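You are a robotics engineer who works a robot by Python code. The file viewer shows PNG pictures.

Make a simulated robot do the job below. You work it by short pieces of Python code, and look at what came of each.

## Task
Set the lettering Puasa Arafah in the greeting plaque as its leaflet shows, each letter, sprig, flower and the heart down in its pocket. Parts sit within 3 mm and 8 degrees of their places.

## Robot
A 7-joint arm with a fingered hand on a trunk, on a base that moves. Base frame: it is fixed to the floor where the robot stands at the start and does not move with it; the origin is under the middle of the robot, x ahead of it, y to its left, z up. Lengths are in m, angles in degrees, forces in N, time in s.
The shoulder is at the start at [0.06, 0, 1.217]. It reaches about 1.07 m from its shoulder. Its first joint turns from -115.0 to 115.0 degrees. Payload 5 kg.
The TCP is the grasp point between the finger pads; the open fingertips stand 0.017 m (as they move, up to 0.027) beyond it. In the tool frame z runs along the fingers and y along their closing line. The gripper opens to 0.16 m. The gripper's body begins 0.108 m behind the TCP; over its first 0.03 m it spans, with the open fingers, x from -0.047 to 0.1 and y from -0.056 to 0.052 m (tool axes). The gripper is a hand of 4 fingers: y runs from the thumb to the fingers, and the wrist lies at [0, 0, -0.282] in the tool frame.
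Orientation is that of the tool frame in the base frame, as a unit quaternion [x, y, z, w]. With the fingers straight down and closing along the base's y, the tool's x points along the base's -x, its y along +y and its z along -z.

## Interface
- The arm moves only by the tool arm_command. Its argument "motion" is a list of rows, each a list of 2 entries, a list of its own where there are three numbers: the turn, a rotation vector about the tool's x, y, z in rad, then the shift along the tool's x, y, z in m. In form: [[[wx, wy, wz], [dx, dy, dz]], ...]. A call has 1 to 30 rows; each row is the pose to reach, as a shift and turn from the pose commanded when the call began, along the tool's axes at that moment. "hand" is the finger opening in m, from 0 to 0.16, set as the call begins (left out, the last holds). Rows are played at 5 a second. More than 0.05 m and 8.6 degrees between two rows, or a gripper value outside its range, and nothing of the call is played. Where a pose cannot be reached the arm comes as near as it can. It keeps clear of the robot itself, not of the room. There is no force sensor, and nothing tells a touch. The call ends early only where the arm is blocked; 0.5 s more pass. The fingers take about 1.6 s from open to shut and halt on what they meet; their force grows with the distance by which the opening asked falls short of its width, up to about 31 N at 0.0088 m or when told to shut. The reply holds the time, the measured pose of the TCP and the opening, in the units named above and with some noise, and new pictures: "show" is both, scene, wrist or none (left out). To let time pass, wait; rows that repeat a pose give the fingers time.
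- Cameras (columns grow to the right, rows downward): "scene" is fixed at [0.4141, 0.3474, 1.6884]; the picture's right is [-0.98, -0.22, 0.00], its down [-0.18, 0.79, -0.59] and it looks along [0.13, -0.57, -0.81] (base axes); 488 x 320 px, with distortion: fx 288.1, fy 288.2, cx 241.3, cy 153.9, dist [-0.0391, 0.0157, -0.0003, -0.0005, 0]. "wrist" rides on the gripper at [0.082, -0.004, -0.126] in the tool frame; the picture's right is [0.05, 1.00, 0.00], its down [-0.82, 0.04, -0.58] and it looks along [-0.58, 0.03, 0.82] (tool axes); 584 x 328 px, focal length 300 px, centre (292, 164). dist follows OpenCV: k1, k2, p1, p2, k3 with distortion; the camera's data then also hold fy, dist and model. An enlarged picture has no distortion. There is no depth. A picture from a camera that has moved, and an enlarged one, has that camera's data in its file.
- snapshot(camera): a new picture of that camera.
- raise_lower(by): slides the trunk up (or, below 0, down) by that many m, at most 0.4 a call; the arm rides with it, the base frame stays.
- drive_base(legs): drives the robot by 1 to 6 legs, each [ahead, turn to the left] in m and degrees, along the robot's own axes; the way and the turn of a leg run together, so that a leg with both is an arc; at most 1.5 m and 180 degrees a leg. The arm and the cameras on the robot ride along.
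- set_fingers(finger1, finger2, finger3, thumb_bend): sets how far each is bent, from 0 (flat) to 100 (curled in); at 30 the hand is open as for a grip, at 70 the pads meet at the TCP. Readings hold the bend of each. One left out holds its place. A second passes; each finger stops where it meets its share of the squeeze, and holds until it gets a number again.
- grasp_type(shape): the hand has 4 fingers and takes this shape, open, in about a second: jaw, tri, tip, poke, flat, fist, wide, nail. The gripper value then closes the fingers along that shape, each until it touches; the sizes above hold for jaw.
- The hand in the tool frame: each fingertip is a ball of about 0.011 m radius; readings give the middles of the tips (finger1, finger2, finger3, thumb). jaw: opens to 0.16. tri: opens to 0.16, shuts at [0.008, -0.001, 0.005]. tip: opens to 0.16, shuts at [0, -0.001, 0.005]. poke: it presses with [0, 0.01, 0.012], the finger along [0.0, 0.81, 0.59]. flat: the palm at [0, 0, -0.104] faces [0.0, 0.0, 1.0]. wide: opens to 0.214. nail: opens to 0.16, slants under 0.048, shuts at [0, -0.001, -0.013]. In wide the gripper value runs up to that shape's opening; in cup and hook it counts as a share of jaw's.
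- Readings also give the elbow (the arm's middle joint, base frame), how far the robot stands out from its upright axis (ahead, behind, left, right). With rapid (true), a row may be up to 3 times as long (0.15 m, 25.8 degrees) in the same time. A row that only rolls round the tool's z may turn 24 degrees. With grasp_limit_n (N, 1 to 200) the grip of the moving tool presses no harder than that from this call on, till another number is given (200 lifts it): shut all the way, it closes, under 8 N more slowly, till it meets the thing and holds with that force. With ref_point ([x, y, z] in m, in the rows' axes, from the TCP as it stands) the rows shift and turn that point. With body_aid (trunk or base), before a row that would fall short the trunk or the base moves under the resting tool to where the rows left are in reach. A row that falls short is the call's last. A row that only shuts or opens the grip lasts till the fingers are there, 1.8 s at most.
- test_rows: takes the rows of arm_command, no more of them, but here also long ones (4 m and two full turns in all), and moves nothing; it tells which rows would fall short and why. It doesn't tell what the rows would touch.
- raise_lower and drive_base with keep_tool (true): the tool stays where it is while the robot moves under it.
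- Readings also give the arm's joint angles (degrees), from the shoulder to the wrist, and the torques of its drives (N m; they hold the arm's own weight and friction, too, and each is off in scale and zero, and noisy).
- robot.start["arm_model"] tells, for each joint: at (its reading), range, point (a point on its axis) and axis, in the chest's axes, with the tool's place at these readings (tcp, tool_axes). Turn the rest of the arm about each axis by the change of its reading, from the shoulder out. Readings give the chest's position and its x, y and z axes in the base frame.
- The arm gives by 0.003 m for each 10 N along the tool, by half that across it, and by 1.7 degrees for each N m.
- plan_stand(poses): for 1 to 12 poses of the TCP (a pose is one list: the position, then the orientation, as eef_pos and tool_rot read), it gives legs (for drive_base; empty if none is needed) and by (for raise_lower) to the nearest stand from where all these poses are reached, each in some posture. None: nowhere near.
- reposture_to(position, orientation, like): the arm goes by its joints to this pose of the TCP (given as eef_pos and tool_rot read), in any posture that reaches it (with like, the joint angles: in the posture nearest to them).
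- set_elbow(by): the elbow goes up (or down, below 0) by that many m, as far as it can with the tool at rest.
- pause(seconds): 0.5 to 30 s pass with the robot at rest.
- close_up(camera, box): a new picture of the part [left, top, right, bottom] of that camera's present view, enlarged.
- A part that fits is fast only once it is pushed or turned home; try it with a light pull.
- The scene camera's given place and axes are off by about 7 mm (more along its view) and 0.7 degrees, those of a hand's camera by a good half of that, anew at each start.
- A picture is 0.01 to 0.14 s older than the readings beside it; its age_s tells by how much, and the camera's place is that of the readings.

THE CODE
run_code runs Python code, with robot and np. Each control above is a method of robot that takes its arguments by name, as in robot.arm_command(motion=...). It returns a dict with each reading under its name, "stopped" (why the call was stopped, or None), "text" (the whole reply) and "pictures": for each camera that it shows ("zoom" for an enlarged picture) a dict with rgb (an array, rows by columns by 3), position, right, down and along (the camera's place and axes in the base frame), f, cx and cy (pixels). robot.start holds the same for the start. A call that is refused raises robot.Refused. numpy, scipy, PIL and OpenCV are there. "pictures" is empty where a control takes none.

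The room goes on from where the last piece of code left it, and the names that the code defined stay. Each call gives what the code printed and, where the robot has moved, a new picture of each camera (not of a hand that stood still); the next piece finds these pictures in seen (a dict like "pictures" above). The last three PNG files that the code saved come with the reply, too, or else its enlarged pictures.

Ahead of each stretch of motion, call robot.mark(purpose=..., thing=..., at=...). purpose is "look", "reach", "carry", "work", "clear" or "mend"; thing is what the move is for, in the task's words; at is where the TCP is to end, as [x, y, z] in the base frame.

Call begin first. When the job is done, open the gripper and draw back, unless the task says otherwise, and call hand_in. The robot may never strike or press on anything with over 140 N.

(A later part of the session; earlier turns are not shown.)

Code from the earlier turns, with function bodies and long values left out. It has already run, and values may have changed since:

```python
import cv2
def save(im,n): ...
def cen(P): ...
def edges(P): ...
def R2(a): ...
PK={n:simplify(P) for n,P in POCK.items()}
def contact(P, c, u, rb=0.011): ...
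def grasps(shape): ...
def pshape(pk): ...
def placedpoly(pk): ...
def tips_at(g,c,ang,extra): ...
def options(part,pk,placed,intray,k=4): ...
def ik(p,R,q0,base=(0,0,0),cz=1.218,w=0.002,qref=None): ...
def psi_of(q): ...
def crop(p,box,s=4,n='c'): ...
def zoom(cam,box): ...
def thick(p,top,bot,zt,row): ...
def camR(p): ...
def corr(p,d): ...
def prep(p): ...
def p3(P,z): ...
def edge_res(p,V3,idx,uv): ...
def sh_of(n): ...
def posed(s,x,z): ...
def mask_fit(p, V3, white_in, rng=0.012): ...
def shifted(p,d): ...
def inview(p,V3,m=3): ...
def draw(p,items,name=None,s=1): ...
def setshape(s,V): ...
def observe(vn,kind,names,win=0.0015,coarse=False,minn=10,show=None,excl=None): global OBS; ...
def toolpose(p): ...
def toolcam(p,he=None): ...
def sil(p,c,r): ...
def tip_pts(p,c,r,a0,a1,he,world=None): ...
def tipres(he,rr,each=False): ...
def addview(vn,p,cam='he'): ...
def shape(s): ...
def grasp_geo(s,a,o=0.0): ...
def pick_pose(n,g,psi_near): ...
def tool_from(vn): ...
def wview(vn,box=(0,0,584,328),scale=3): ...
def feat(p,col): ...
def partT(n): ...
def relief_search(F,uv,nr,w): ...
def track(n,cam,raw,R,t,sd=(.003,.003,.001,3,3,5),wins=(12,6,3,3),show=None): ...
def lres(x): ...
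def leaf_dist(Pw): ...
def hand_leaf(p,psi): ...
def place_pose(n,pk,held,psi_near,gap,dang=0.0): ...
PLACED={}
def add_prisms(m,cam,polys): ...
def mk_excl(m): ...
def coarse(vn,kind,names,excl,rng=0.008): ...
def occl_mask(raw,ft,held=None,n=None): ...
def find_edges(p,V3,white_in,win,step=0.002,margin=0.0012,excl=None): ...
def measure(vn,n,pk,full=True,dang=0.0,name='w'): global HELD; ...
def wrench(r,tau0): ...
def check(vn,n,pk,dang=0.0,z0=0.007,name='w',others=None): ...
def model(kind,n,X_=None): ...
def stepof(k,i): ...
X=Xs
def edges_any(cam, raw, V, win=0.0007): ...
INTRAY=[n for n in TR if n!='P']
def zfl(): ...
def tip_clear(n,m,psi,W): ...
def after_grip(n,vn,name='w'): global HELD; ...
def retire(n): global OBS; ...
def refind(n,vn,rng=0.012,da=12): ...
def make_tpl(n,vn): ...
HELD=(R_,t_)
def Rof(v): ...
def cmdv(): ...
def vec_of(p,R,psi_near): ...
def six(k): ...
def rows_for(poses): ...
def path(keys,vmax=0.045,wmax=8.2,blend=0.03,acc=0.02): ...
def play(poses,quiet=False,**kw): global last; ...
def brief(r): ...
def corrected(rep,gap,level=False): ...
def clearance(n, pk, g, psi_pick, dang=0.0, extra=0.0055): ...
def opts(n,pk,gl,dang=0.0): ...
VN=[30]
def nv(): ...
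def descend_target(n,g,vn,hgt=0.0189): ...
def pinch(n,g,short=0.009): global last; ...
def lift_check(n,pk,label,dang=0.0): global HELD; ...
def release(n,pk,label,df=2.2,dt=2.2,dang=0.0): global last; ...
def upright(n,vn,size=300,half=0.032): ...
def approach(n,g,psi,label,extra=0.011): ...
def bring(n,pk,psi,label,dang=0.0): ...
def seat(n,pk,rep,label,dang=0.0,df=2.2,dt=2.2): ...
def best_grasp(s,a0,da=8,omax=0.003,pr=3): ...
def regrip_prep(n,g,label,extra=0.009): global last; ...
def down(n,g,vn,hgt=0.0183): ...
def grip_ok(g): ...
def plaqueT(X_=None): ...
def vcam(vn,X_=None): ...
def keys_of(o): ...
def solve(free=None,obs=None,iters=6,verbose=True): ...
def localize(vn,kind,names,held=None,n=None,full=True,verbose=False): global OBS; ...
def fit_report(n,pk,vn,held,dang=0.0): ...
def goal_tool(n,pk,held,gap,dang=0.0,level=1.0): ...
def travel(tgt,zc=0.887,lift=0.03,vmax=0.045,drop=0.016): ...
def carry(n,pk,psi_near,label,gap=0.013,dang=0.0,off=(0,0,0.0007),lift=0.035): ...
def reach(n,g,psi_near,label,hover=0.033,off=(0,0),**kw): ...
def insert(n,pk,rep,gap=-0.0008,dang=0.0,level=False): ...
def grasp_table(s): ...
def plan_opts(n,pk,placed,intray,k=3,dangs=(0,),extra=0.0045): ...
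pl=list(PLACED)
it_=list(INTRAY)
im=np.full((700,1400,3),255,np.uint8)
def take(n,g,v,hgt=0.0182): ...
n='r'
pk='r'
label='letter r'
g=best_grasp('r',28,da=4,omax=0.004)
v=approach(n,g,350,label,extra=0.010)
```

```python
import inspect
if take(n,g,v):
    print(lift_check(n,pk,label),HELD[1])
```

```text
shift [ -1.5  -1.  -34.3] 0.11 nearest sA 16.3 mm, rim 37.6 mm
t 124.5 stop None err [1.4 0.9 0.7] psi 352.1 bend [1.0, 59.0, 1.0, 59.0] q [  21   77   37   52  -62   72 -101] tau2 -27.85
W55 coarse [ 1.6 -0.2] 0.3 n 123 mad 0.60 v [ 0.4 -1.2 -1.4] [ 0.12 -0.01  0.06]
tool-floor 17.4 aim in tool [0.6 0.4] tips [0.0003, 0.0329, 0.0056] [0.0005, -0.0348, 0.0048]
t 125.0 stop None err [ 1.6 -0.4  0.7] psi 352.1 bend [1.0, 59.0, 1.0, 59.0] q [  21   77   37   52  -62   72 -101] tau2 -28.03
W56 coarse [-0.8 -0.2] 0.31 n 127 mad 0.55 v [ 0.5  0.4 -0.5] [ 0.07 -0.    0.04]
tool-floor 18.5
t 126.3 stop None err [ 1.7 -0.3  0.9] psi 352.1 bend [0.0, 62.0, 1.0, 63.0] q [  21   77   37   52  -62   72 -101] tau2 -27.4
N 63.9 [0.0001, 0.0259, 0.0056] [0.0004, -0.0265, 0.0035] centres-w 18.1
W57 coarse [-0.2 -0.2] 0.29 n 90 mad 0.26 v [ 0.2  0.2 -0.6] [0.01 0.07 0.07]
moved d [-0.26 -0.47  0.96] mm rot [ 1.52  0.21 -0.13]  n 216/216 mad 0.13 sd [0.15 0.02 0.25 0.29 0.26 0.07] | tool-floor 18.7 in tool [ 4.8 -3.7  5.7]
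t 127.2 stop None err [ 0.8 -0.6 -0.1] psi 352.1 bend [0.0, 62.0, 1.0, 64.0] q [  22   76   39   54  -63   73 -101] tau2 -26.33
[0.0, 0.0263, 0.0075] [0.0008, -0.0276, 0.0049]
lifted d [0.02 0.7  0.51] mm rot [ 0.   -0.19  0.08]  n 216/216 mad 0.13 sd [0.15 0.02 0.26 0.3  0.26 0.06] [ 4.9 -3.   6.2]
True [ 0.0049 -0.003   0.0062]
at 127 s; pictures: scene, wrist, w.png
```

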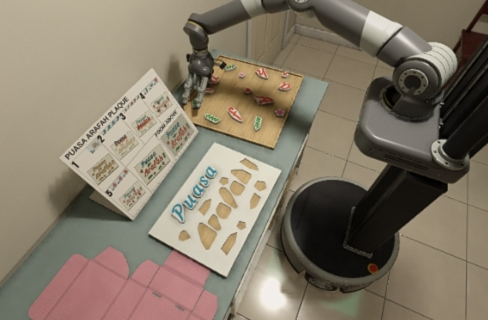

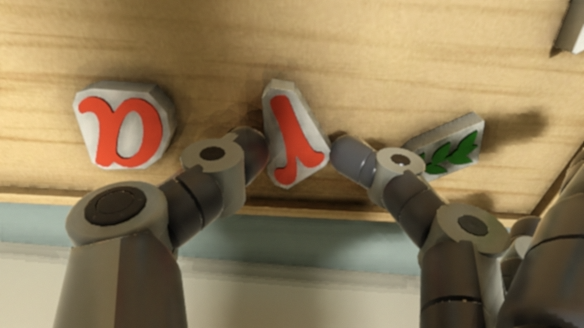

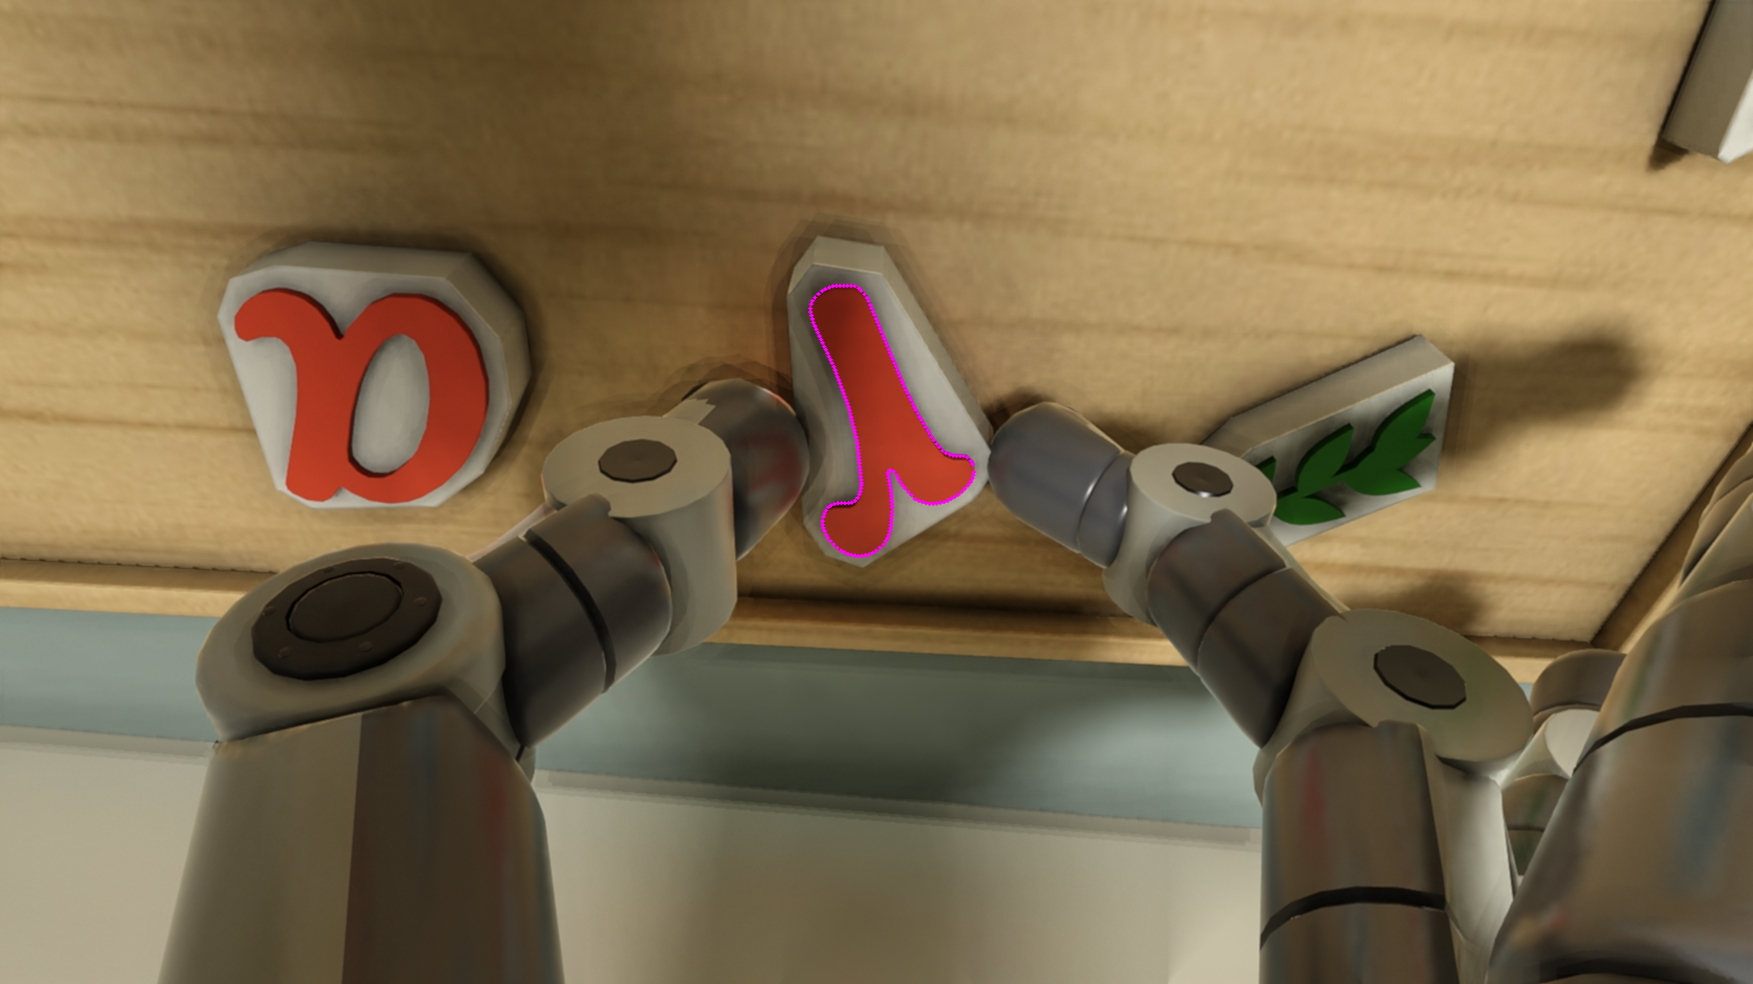

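```python
rep=bring(n,pk,300,label)
```

```text
to [  0.5763   0.0105   0.8485 300.4782   1.2257  -0.4039] 18 rows, bow 0.15, leaflet 16.0 mm, every row is in reach
t 131.3 stop None err [ 0.1  1.7 -1.4] psi 300.7 bend [0.0, 62.0, 1.0, 64.0] q [-23  62  36  86 -60  57  19] tau2 -24.17
W59 coarse [-0.2  0.4] 0.4 n 456 mad 0.21 v [-0.   0.7  0.8] [ 0.04  0.   -0.03]
held d [ 0.04  0.25 -0.7 ] mm rot [0.46 0.58 0.3 ]  n 216/216 mad 0.23 sd [0.16 0.02 0.28 0.31 0.26 0.07] [ 4.9 -2.8  5.5]
r: off [-0.6 -0.6] mm, turn -0.16, gap 12.33..12.93, margin -0.35, tilt [ 0.7 -0.1] | tips above [10.7 11.5] | tool-cmd [-0.65 -0.64 -1.82] 0.16
at 131 s; pictures: scene, wrist, w.png
```

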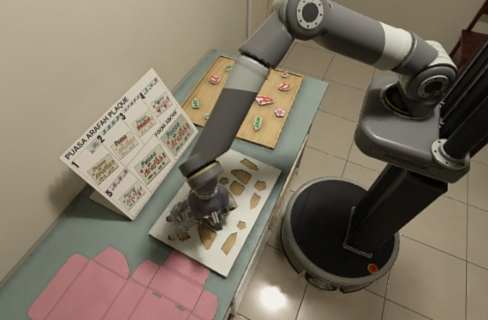

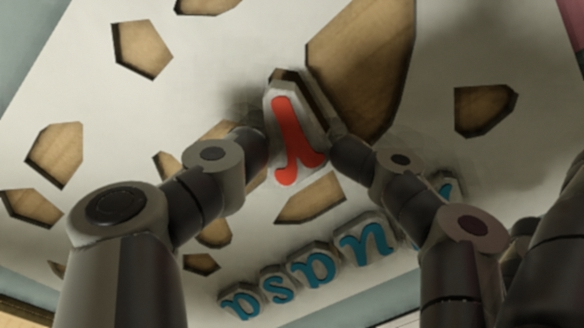

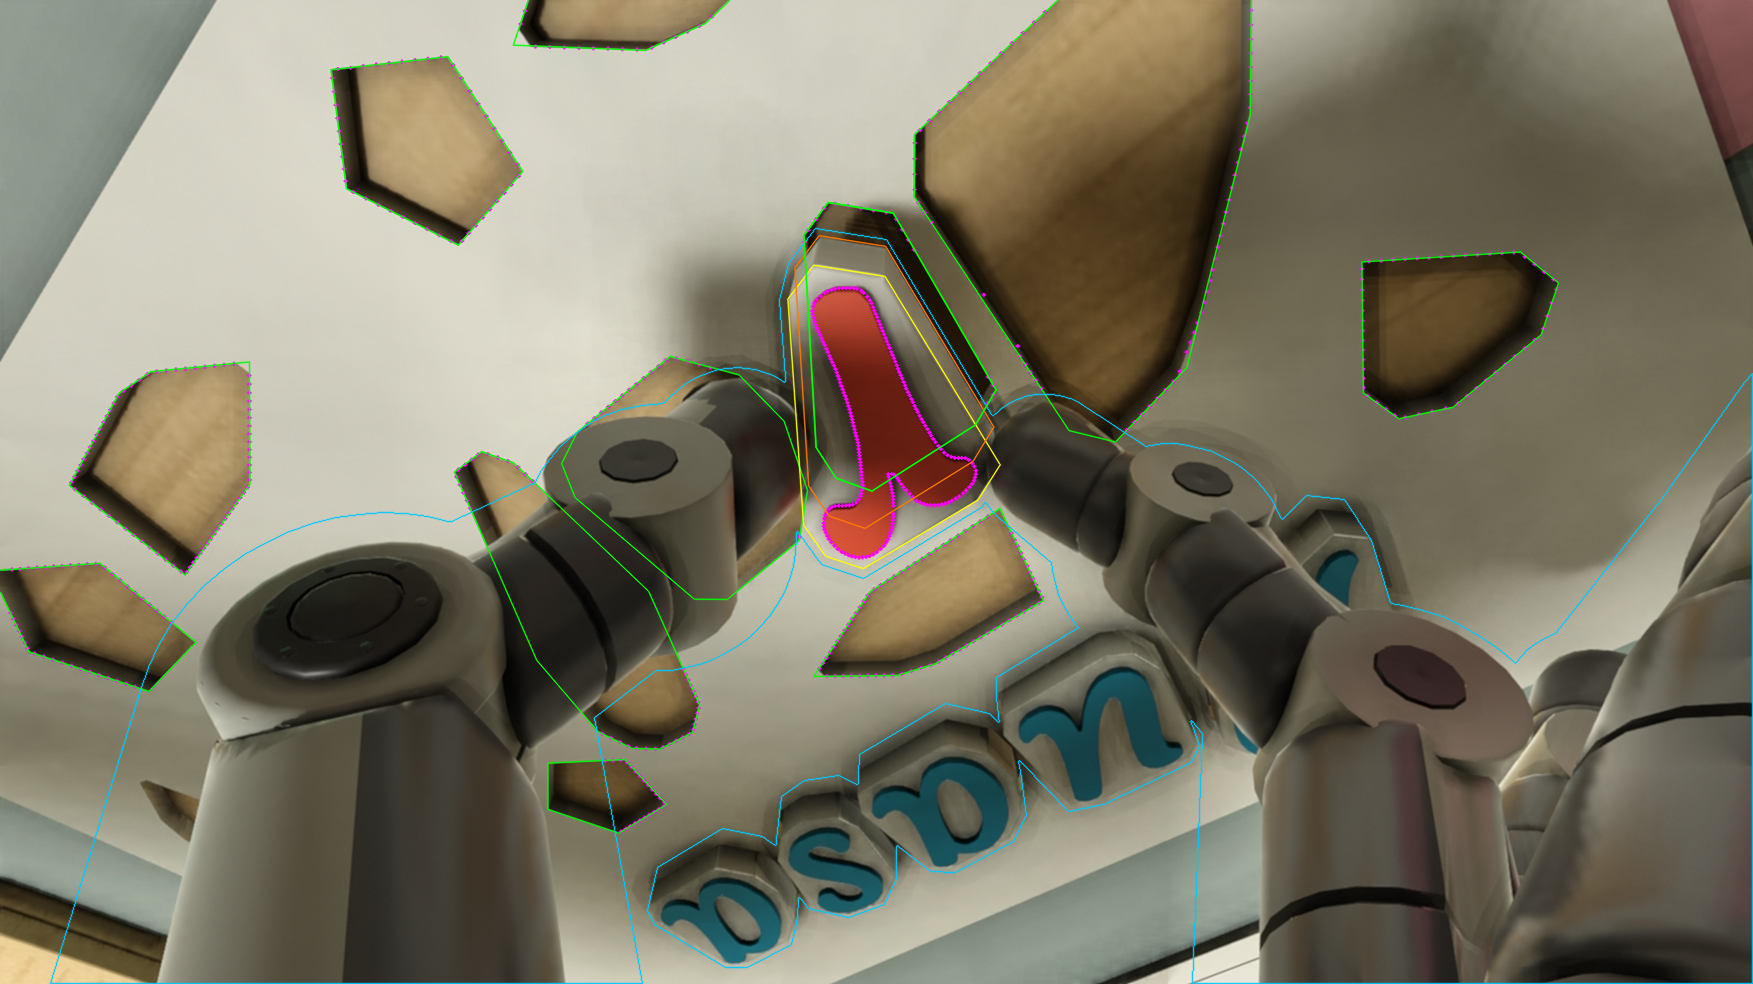

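```python
ok,rep=seat(n,pk,rep,label)
```

```text
t 132.1 stop None err [-0.8  0.2 -0. ] psi 300.8 bend [0.0, 62.0, 1.0, 64.0] q [-23  63  36  85 -60  56  19] tau2 -23.14
W60 coarse [-0.2 -0.2] 0.4 n 455 mad 0.21 v [-0.4 -0.3 -0.1] [-0.02  0.07  0.05]
held d [ 0.09 -0.01 -0.15] mm rot [0.08 0.1  0.03]  n 216/216 mad 0.23 sd [0.16 0.02 0.28 0.31 0.26 0.07] [ 5.  -2.8  5.3]
r: off [ 1.18 -0.46] mm, turn -0.12, gap 3.13..3.82, margin -0.71, tilt [ 0.8 -0.2] | tips above [1.4 2.1] | tool-cmd [ 0.6  -1.17 -0.29] 0.07
not released
at 132 s; pictures: scene, wrist, w.png
```

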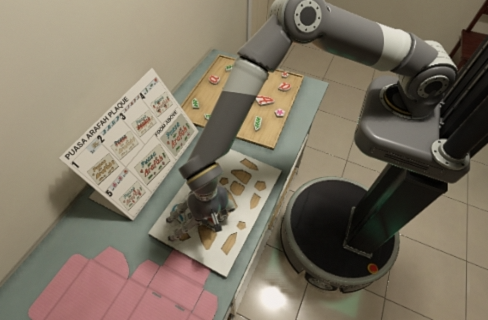

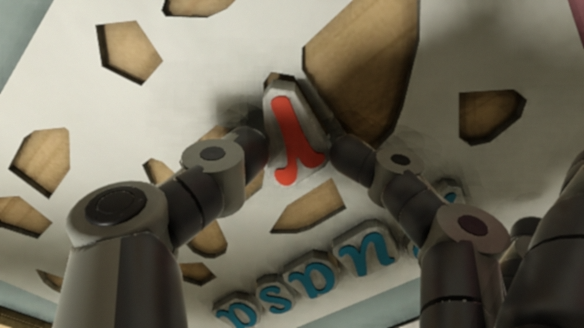

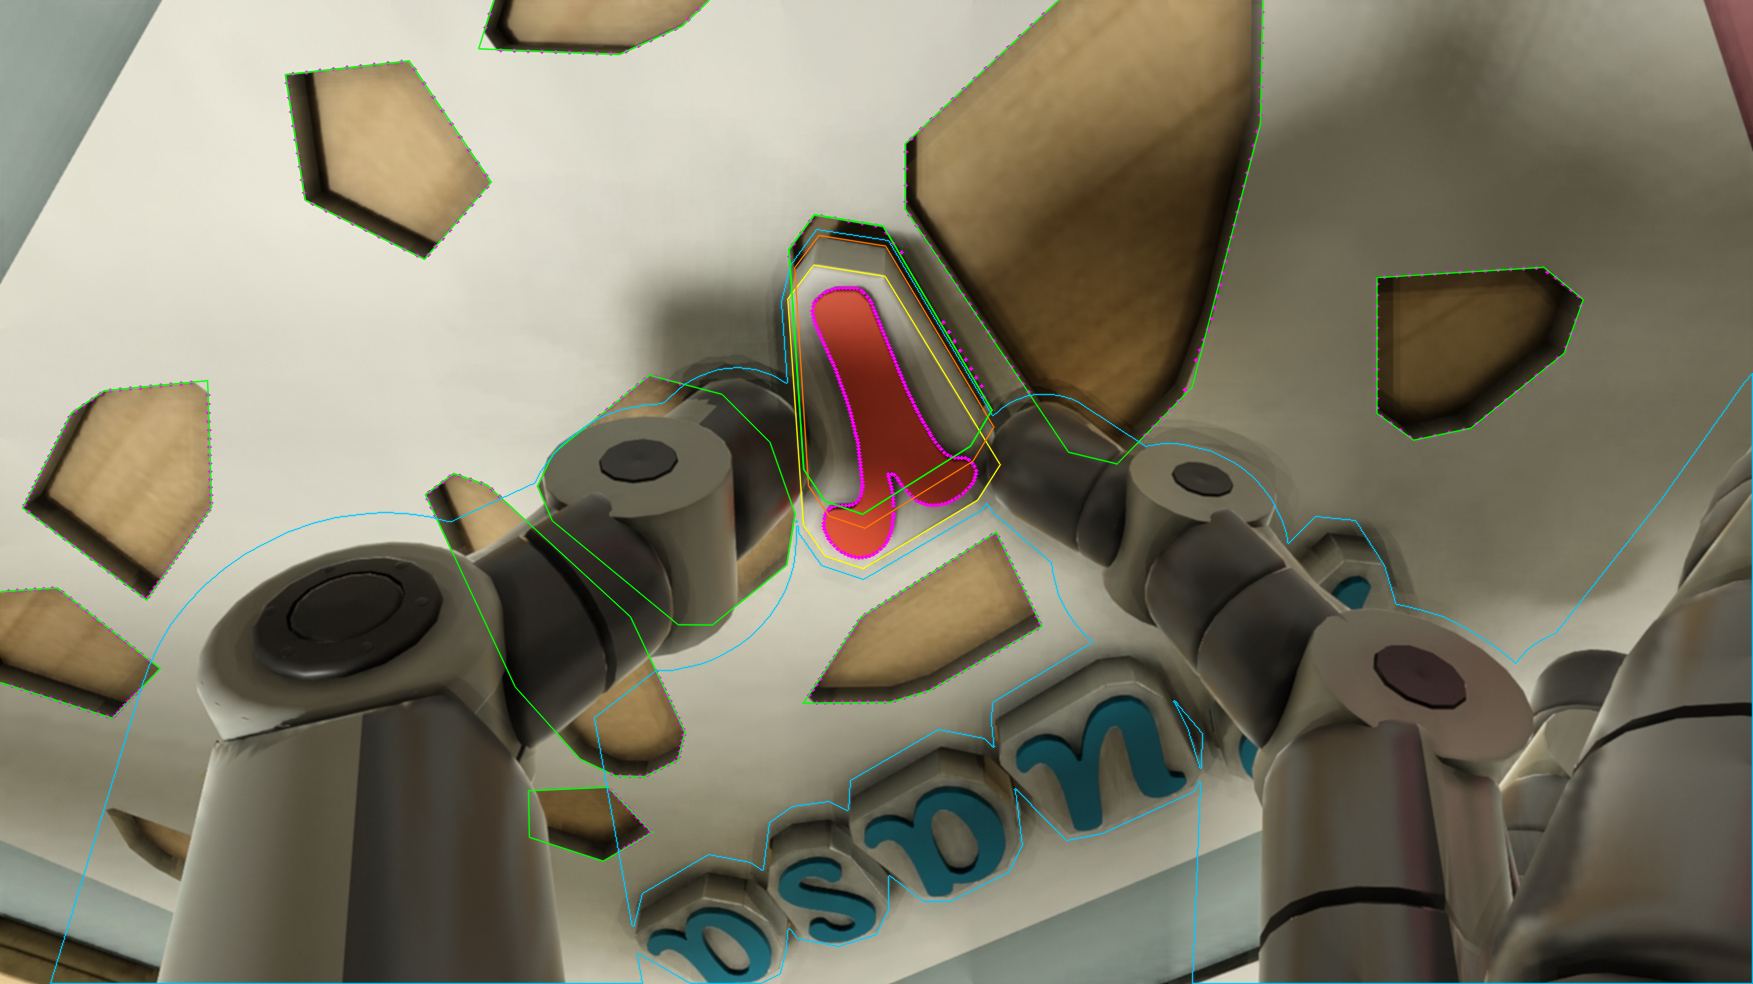

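```python
rep=insert(n,pk,rep,0.0007,0.0,False)
if rep['marg']>-0.00045 and rep['gap']<0.0016: ok=release(n,pk,label)
```

```text
t 133.0 stop None err [-0.7  1.  -0.4] psi 300.8 bend [0.0, 62.0, 1.0, 64.0] q [-23  63  36  85 -60  56  20] tau2 -23.45
W61 coarse [-0.2  1.6] 0.39 n 430 mad 0.23 v [-0.3  1.1  0.2] [-0.01 -0.04  0.04]
held d [-0.   -0.03 -0.02] mm rot [-0.11  0.   -0.  ]  n 216/216 mad 0.22 sd [0.16 0.02 0.28 0.31 0.26 0.07] [ 5.  -2.8  5.3]
r: off [0.02 0.01] mm, turn -0.10, gap 0.74..1.40, margin 0.49, tilt [ 0.6 -0.3] | tips above [-1.  -0.3] | tool-cmd [ 0.61 -1.16  0.02] -0.04
t 134.3 stop None err [-0.3  0.8 -0.3] psi 300.7 bend [0.0, 61.0, 1.0, 60.0] q [-23  63  36  86 -60  56  20] tau2 -22.59
[0.0, 0.0263, 0.0075] [0.0001, -0.026, 0.0058] -> [0.0, 0.0276, 0.0074] [0.0003, -0.0334, 0.0043]
W62 coarse [-0.2  1.6] 0.39 n 440 mad 0.18 v [-0.2  1.   0.2] [-0.01 -0.04  0.04]
check r top above plaque 8.8..9.9 mm off [-0.57  0.9 ] d [-0.57  0.9   2.29] mm rot [0.46 1.14 0.14]  n 216/216 mad 0.23 sd [0.09 0.14 0.3  0.25 0.35 0.07]
NOT DOWN
at 134 s; pictures: scene, wrist, w.png
```

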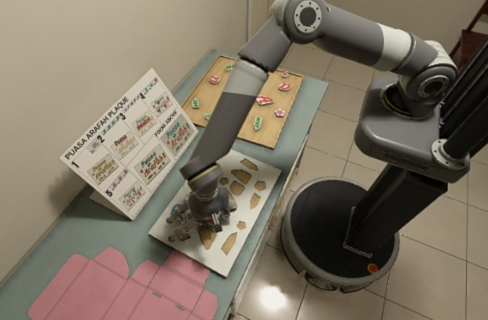

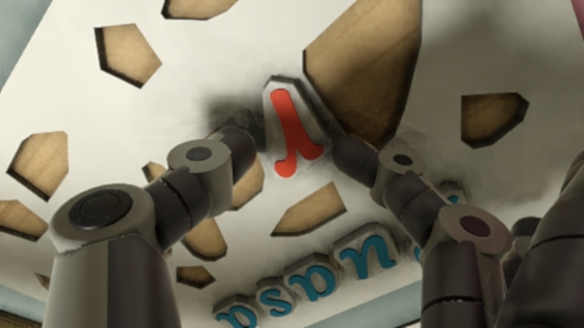

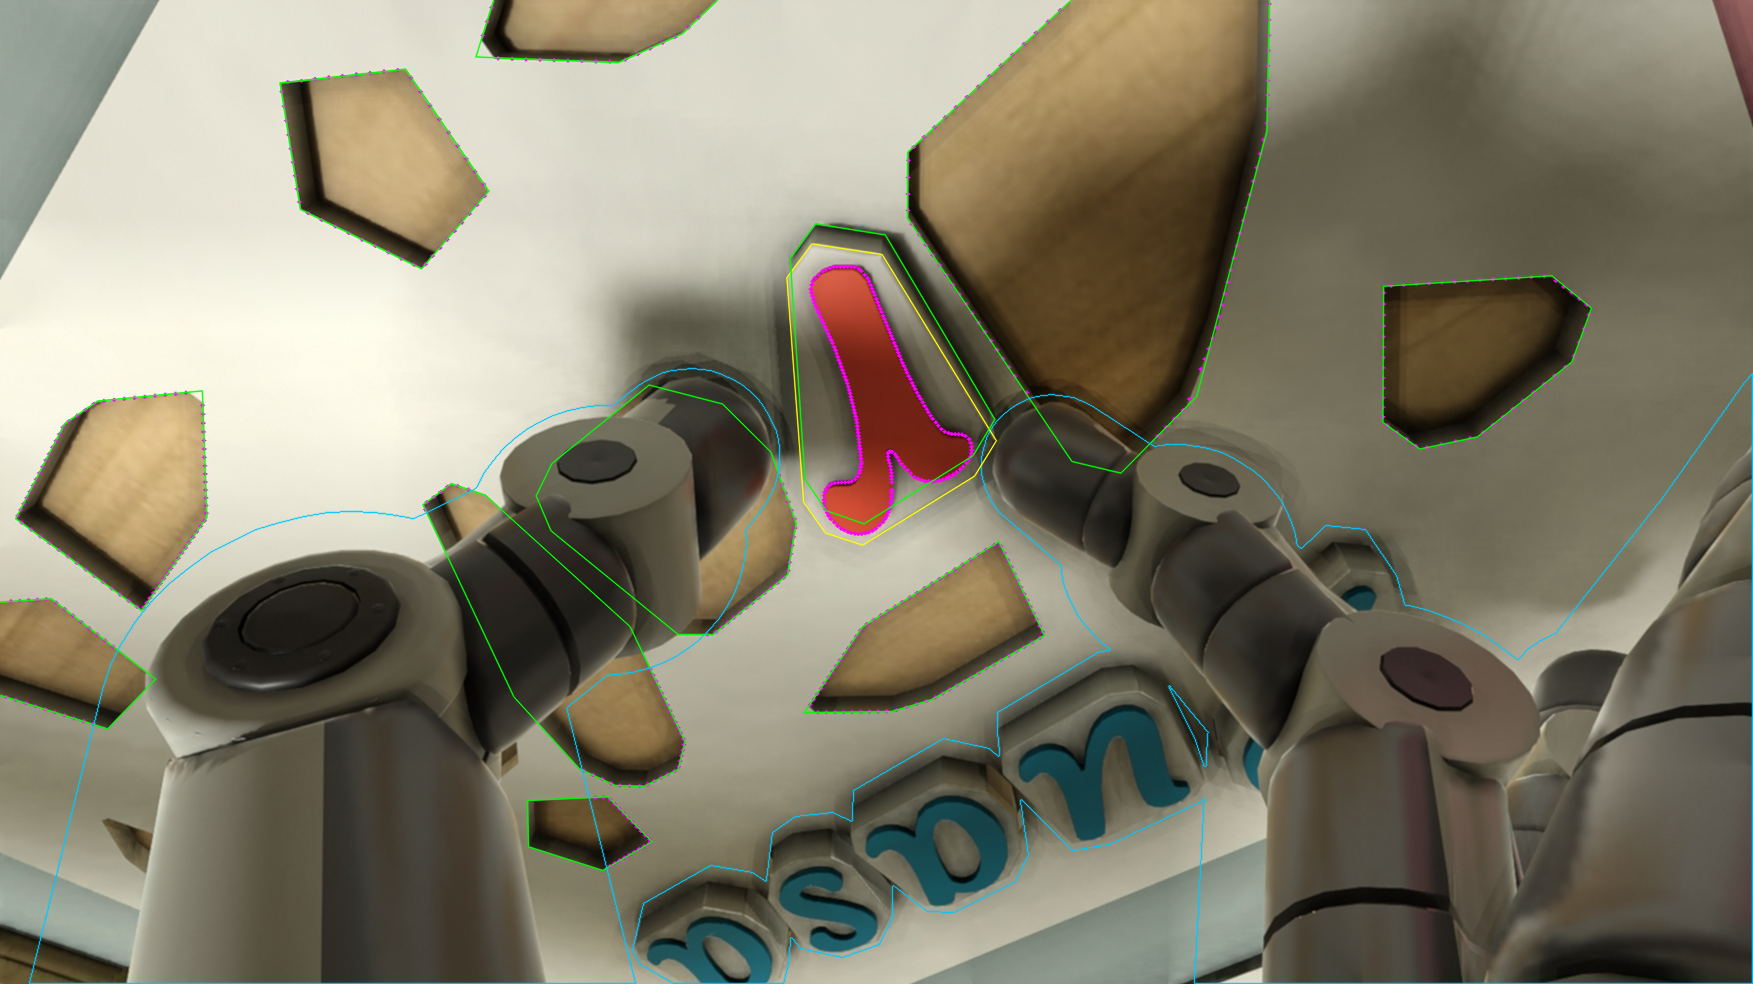

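```python
PLACED['r']='r';INTRAY.remove('r')
```

```text
at 134 s; pictures: none, as the robot has not moved
```

```python
for nn1,pp in [('A','A'),('h','h'),('f','f'),('raB','ra2'),('raA','ra1')]:
    plan_opts(nn1,pp,list(PLACED),list(INTRAY),4)
g=grasp_geo('A',18,0.002);clearance('A','A',g,340)
g=grasp_geo('A',20,0.002);clearance('A','A',g,342)
```

```text
A->A sc 15.1 a 119 o -2.0 dang    0 w 88.9 n   7 -12 worst 12 | tray 11.5 plaque f 58.7 t  9.6 | psi 262 -> 391 leaf 221 185
  A->A sc 15.1 a 119 o -2.0 dang    0 w 88.9 n   7 -12 worst 12 | tray  8.0 plaque f 10.3 t 58.5 | psi 442 -> 211 leaf 264 127
  A->A sc 17.0 a  18 o  2.0 dang    0 w 53.9 n  14   2 worst 14 | tray 45.9 plaque f  3.9 t 43.7 | psi 340 -> 469 leaf 172 181
  A->A sc 18.6 a  16 o  2.0 dang    0 w 54.2 n  16  -4 worst 16 | tray 43.0 plaque f 43.6 t  4.0 | psi 158 -> 287 leaf 229 120
  h->h sc  3.9 a 164 o  0.0 dang    0 w 75.5 n  -1  -1 worst  6 | tray 16.0 plaque f 116.8 t 28.1 | psi 223 -> 434 leaf 343 163
  h->h sc  3.9 a 164 o  0.0 dang    0 w 75.5 n  -1  -1 worst  6 | tray 12.8 plaque f 30.6 t 116.8 | psi 403 -> 254 leaf 365 109
  h->h sc  8.4 a  66 o  0.0 dang    0 w 41.9 n  -8   7 worst  8 | tray 20.5 plaque f 68.8 t 95.5 | psi 125 -> 336 leaf 357 186
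  h->h sc  8.4 a  66 o  0.0 dang    0 w 41.9 n  -8   7 worst  8 | tray 17.1 plaque f 96.0 t 67.0 | psi 305 -> 156 leaf 304 194
  f->f sc  3.4 a  42 o  0.0 dang    0 w 32.9 n   2  -3 worst  3 | tray 22.4 plaque f 43.0 t 82.4 | psi 310 -> 312 leaf 42 138
  f->f sc  3.4 a  42 o  0.0 dang    0 w 32.9 n   2  -3 worst  3 | tray 18.4 plaque f 83.0 t 40.4 | psi 130 -> 132 leaf 86 192
  f->f sc  6.8 a 138 o  1.0 dang    0 w 95.2 n   2   0 worst  7 | tray 29.9 plaque f 61.6 t 20.7 | psi 406 -> 408 leaf 150 174
  f->f sc  6.8 a 138 o  1.0 dang    0 w 95.2 n   2   0 worst  7 | tray 26.8 plaque f 23.3 t 60.4 | psi 226 -> 228 leaf 108 114
  raB->ra2 sc  3.5 a  74 o  1.0 dang    0 w 46.9 n  -1  -2 worst  2 | tray  2.8 plaque f 76.4 t 82.4 | psi 434 -> 343 leaf 403 208
  raB->ra2 sc  3.6 a 126 o  0.0 dang    0 w 60.7 n  -0  -1 worst  5 | tray 11.3 plaque f 93.9 t 47.9 | psi 126 -> 395 leaf 356 191
  raB->ra2 sc  3.6 a 126 o  0.0 dang    0 w 60.7 n  -0  -1 worst  5 | tray  7.9 plaque f 50.5 t 92.0 | psi 306 -> 215 leaf 303 133
  raB->ra2 sc  3.7 a 166 o  0.0 dang    0 w 48.0 n  -2   4 worst  4 | tray 20.0 plaque f 113.8 t 43.8 | psi 166 -> 435 leaf 365 174
  raA->ra1 sc  3.6 a 126 o  0.0 dang    0 w 60.7 n  -0  -1 worst  5 | tray  4.2 plaque f 42.2 t 15.6 | psi 223 -> 215 leaf 195 131
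  raA->ra1 sc  5.3 a 124 o  1.0 dang    0 w 60.7 n  -0   1 worst  6 | tray  2.3 plaque f 16.7 t 43.3 | psi 401 -> 393 leaf 180 192
  raA->ra1 sc  6.4 a   4 o -1.0 dang    0 w 49.9 n   2  -1 worst  7 | tray  2.5 plaque f  9.9 t 46.3 | psi 281 -> 273 leaf 185 117
  raA->ra1 sc  7.2 a 166 o  0.0 dang    0 w 48.0 n  -2   4 worst  4 | tray  0.8 plaque f 19.0 t 37.6 | psi 263 -> 255 leaf 174 119
A->A a=18 w=53.9 n=(14, 2) psi 340 -> 469 | tray f,t [44.9 51.3] rim [114.6  95.4] | plaque f,t [ 3.6 43.6] | leaflet 173 181
A->A a=20 w=53.5 n=(12, 8) psi 342 -> 471 | tray f,t [44.4 52.1] rim [112.9  96.8] | plaque f,t [ 2.2 44.1] | leaflet 174 182
at 134 s; pictures: none, as the robot has not moved
```

```python
from PIL import Image,ImageDraw
def show_grasps(n,pk,gs,dang=0.0,sc=5000,name='g'):
    k=X['k_'+pk];c=k[:2];im=Image.new('RGB',(900,900),'white');d=ImageDraw.Draw(im)
    f=lambda P:[(450-(p[1]-c[1])*sc,450-(p[0]-c[0])*sc) for p in np.atleast_2d(P)]
    for o in PK:
        d.polygon(f(model('pock',o)[:,:2]),outline='black',fill='lightblue' if o in PLACED else ('orange' if o==pk else None))
    for (g,sg),col in zip(gs,['red','green','blue','purple']):
        m=R2(k[2]+dang)@g['mid']+c;u=R2(g['a']+sg+k[2]+dang)[:,0];w=g['w']/2
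        for p,r in((m+u*(w+0.011),0.011),(m-u*(w+0.013),0.013)):
            (x,y),=f(p);d.ellipse([x-r*sc,y-r*sc,x+r*sc,y+r*sc],outline=col,width=2)
        d.line(f(np.array([m+u*w,m-u*w])),fill=col)
    (x,y),=f(R2(k[2]+dang)@cen(shape(sh_of(n)))+c);d.ellipse([x-4,y-4,x+4,y+4],fill='black')
    im.save(name+'.png')
show_grasps('A','A',[(grasp_geo('A',18,0.002),0),(grasp_geo('A',119,-0.002),0)])
for a in (115,117,119,121,123):
    print(a,[grasp_geo('A',a,o)['n'] for o in np.arange(-0.006,0.0031,0.001)])
for a in (16,18,20):
    print(a,[grasp_geo('A',a,o)['n'] for o in np.arange(-0.002,0.0061,0.001)])
```

```text
115 [(1, -7), (1, -9), (1, -14), (1, -19), (1, -24), (1, -29), (1, -35), (2, -41), (7, -47), (12, -47)]
117 [(-1, -9), (-1, -9), (-1, -9), (-1, -11), (-1, -16), (0, -21), (5, -26), (10, -32), (14, -37), (19, -44)]
119 [(-3, -11), (-3, -11), (-3, -11), (-2, -11), (3, -11), (7, -13), (12, -18), (17, -23), (22, -29), (28, -34)]
121 [(-5, -13), (-4, -13), (1, -13), (5, -13), (10, -13), (15, -13), (20, -13), (25, -15), (31, -20), (36, -26)]
123 [(-2, -15), (3, -15), (8, -15), (13, -15), (18, -15), (23, -15), (28, -15), (34, -15), (40, -15), (43, -18)]
16 [(16, 16), (16, 11), (16, 6), (16, 2), (16, -3), (16, -8), (16, -13), (16, -18), (16, -23)]
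18 [(14, 16), (14, 16), (14, 12), (14, 7), (14, 2), (14, -3), (14, -7), (14, -12), (14, -17)]
20 [(12, 14), (12, 14), (12, 14), (12, 13), (12, 8), (12, 3), (12, -2), (12, -7), (12, -12)]
at 134 s; pictures: g.png
```

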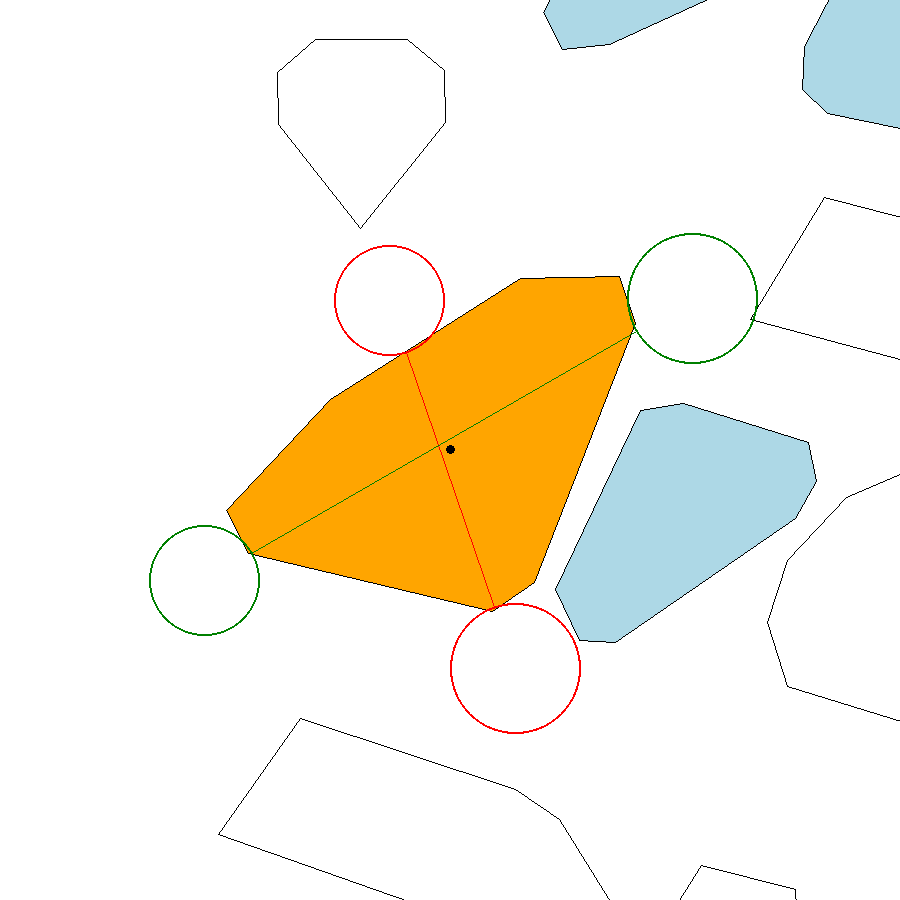

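```python
n='A';pk='A';label='letter A';g=grasp_geo('A',18,0.002)
v=approach(n,g,340,label,extra=0.011)
```

```text
to [  0.5224  -0.5642   0.8619 339.6723   0.       0.    ] 16 rows, bow 0.00, leaflet 123.8 mm, every row is in reach
t 138.0 stop None err [ 1.  -1.5 -1.5] psi 339.5 bend [1.0, 54.0, 1.0, 54.0] q [ 46  50  38 113 -63  42 -65] tau2 -19.68
W63 coarse [-0.2 -0.8] 0.38 n 333 mad 0.58 v [ 0.7  0.1 -0.4] [ 0.08  0.04 -0.03]
tpl 480
[0.0, 0.0425, 0.0069] [-0.0004, -0.0453, 0.0039] [('A', 103)]
at 138 s; pictures: scene, wrist, hov.png
```

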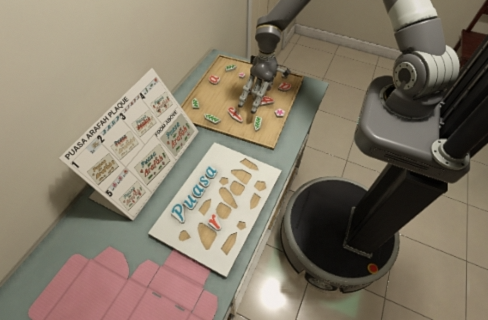

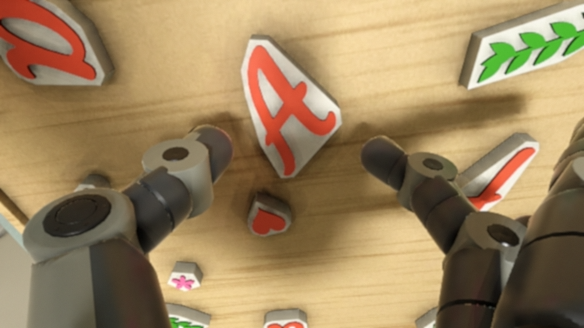

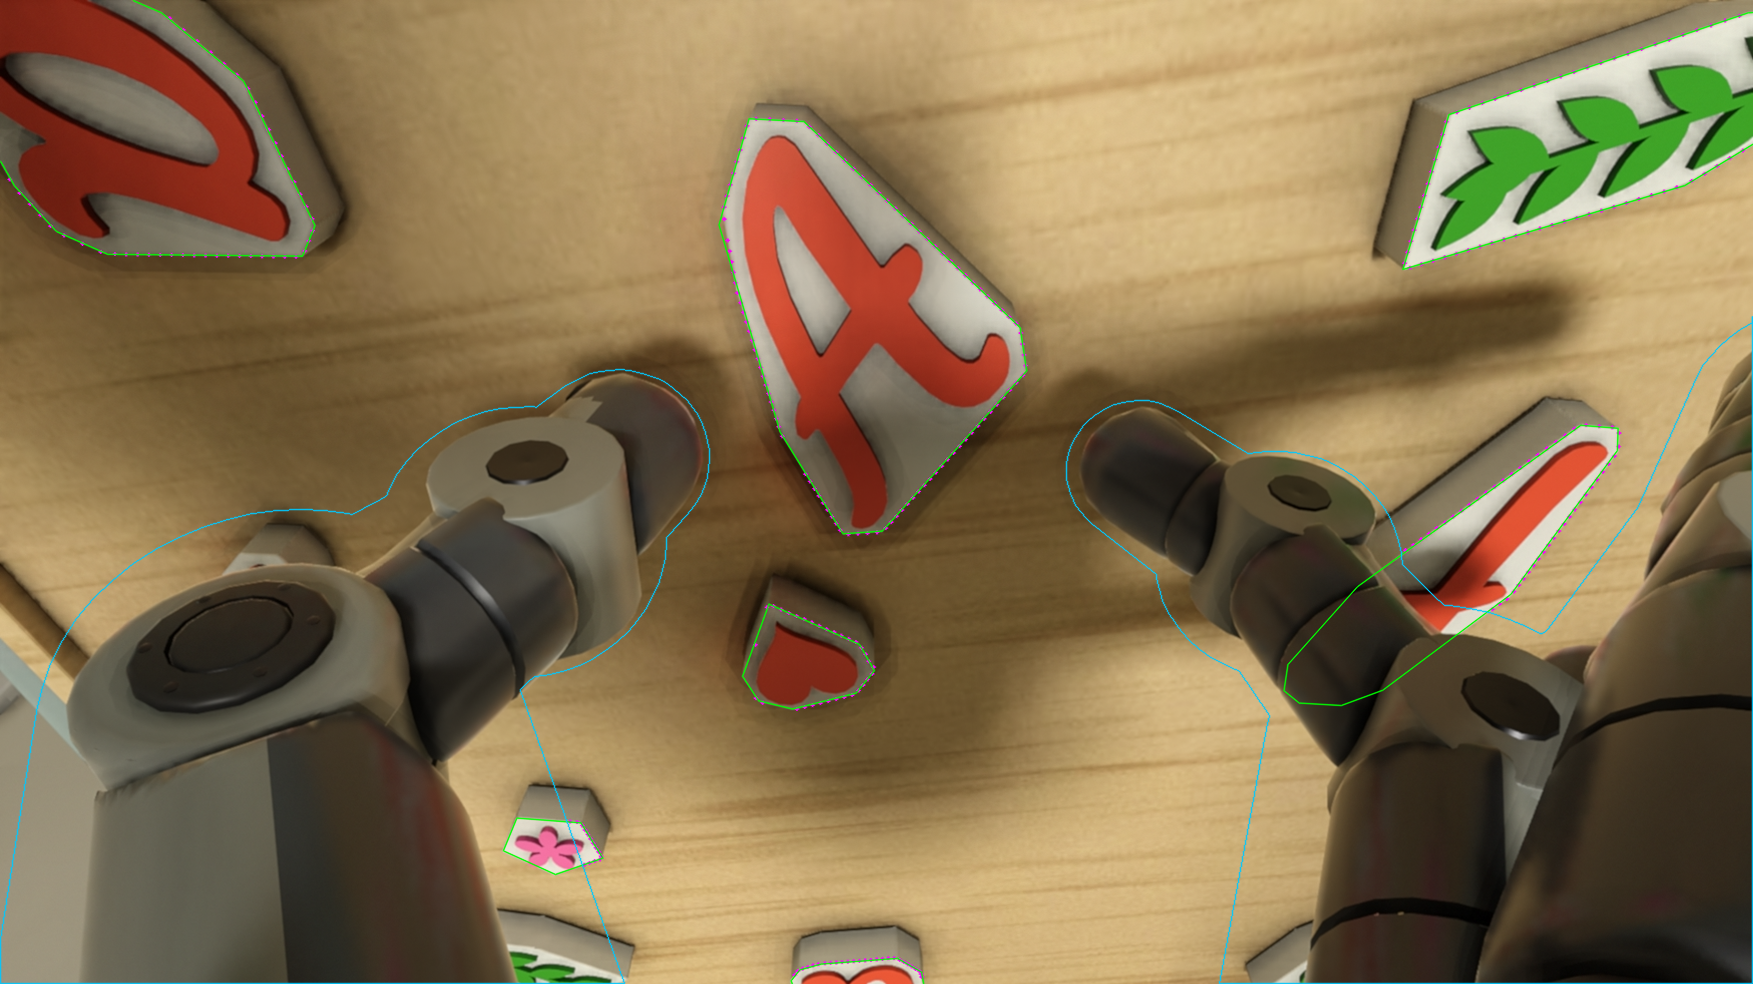

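```python
if take(n,g,v):
    print(lift_check(n,pk,label),HELD[1])
```

```text
shift [ -1.5   1.2 -32.6] 0.26 nearest lB 45.0 mm, rim 94.1 mm
t 139.2 stop None err [ 0.8  0.8 -1.7] psi 340.1 bend [1.0, 54.0, 1.0, 54.0] q [ 45  53  36 112 -67  39 -61] tau2 -19.4
W64 coarse [-2.  -0.8] 0.32 n 188 mad 0.56 v [ 1.4  1.6 -1. ] [ 0.16  0.08 -0.02]
tool-floor 18.6 aim in tool [-0.3 -1. ] tips [0.0, 0.0425, 0.0069] [-0.0004, -0.0453, 0.0039]
t 140.4 stop None err [ 0.5  0.6 -1.5] psi 340.1 bend [0.0, 56.0, 1.0, 59.0] q [ 45  53  36 112 -67  39 -61] tau2 -18.89
N 59.0 [0.0003, 0.0379, 0.0069] [0.0003, -0.0352, 0.0046] centres-w 19.2
W65 coarse [-2.  -0.2] 0.27 n 113 mad 0.56 v [ 1.2  1.6 -1. ] [ 0.13  0.13 -0.01]
moved d [0.79 3.31 0.85] mm rot [-0.6   0.45 -0.93]  n 480/480 mad 0.13 sd [0.05 0.02 0.08 0.12 0.1  0.03] | tool-floor 18.9 in tool [ 1.8 -3.   6. ]
t 141.3 stop None err [ 0.2  0.4 -1.8] psi 340.0 bend [0.0, 56.0, 1.0, 59.0] q [ 45  52  37 113 -66  40 -62] tau2 -18.38
[-0.0001, 0.0397, 0.0078] [0.0008, -0.0346, 0.004]
lifted d [-0.01  1.   -0.01] mm rot [ 0.83 -0.3   0.04]  n 480/480 mad 0.13 sd [0.05 0.01 0.08 0.13 0.1  0.03] [ 1.8 -2.   6. ]
True [ 0.0018 -0.002   0.006 ]
at 141 s; pictures: scene, wrist, w.png
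```

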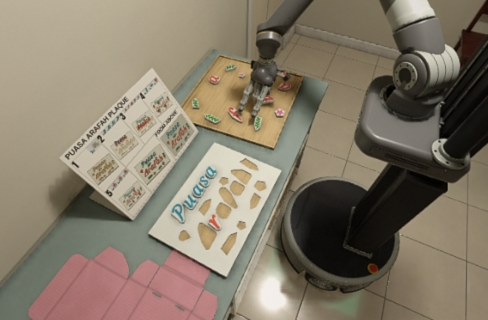

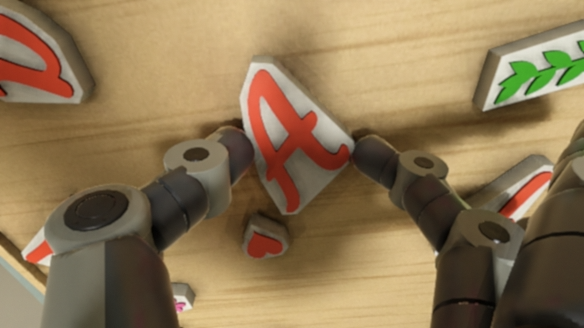

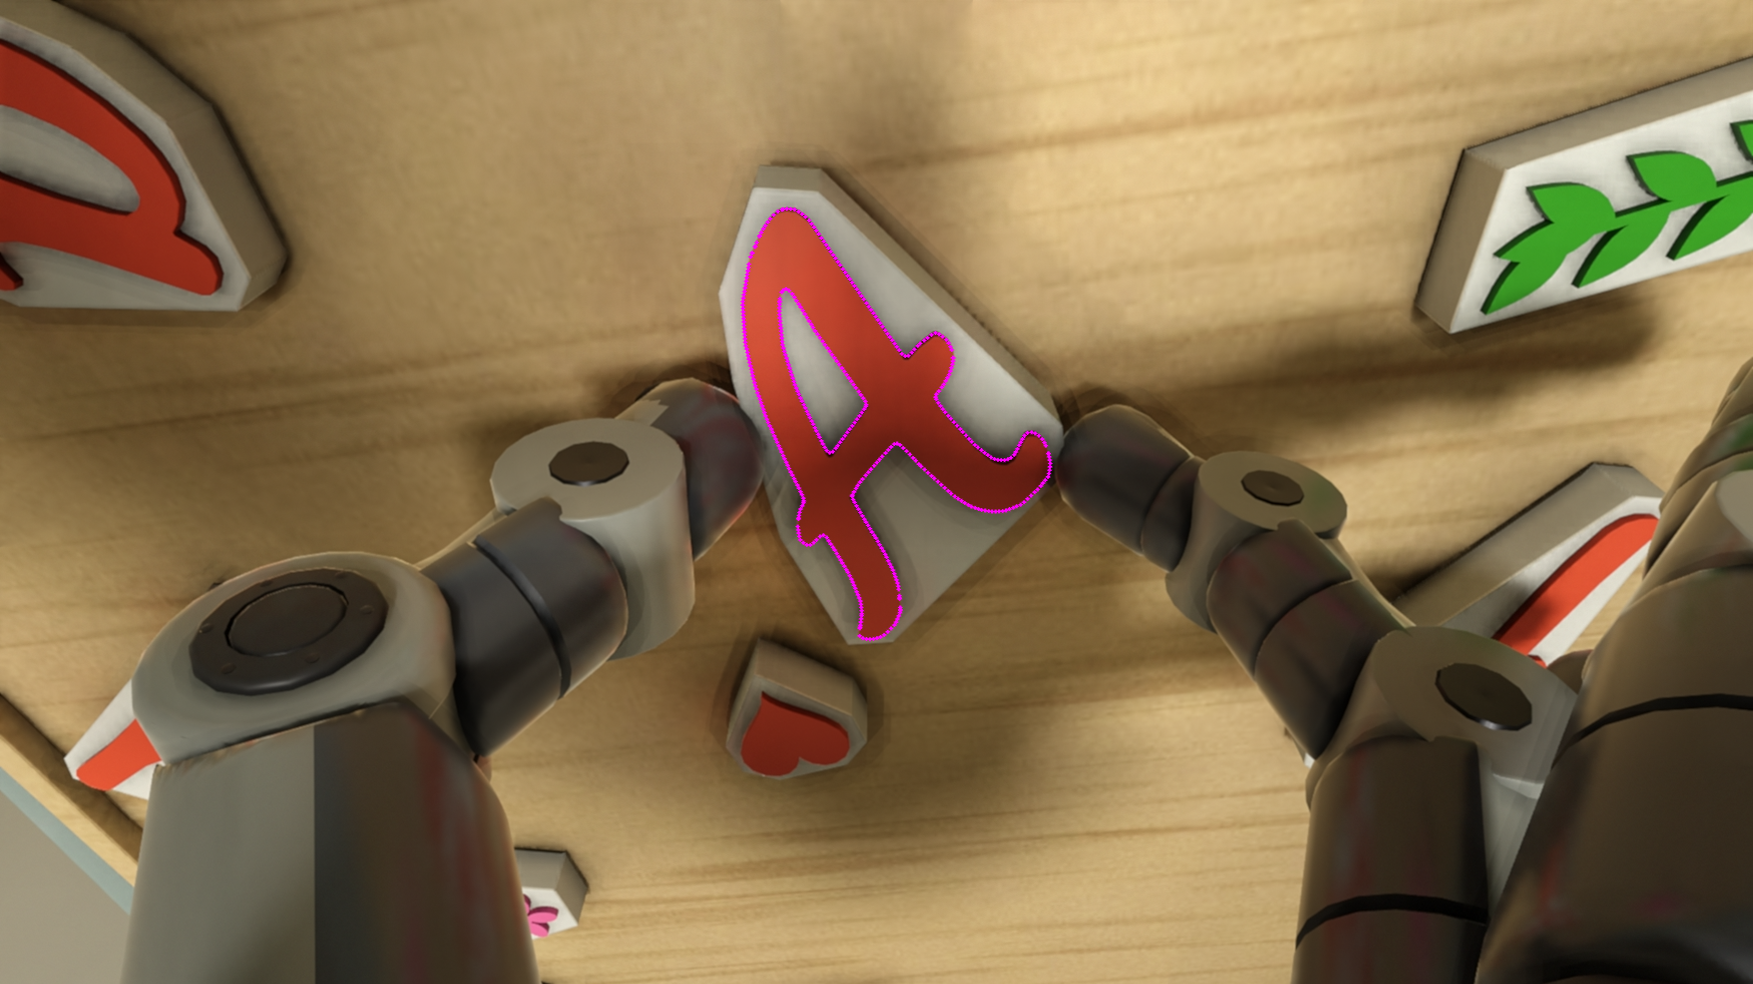

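```python
rep=bring(n,pk,469,label)
vv='W%d'%VN[0]
h_,_,_=check(vv,'r','r',name='chk',others=[])
```

```text
to [  0.5817   0.0601   0.8488 470.2049  -1.8097  -0.0394] 20 rows, bow 0.00, leaflet 167.4 mm, every row is in reach
t 145.8 stop None err [ 0.3  0.9 -0.5] psi 110.1 bend [0.0, 56.0, 1.0, 59.0] q [ -21   72   51   76  -78   71 -149] tau2 -24.28
W67 coarse [0.4 1. ] 0.4 n 205 mad 0.18 v [ 0.8 -0.1 -0.8] [ 0.01 -0.01  0.03]
held d [ 0.24  0.03 -0.51] mm rot [-0.06  0.25  0.31]  n 480/480 mad 0.27 sd [0.06 0.01 0.09 0.14 0.11 0.03] [ 2.  -2.   5.5]
A: off [1.07 0.15] mm, turn -0.57, gap 13.11..13.94, margin -0.66, tilt [-0.1  0.5] | tips above [13.3 12.6] | tool-cmd [ 0.99  0.63 -0.75] -0.26
check r top above plaque 9.0..10.8 mm off [0.09 0.31] d [0.09 0.31 2.84] mm rot [-2.06  0.05  0.48]  n 216/216 mad 0.31 sd [0.07 0.04 0.22 0.48 0.42 0.07]
at 146 s; pictures: scene, wrist, w.png, chk.png
```

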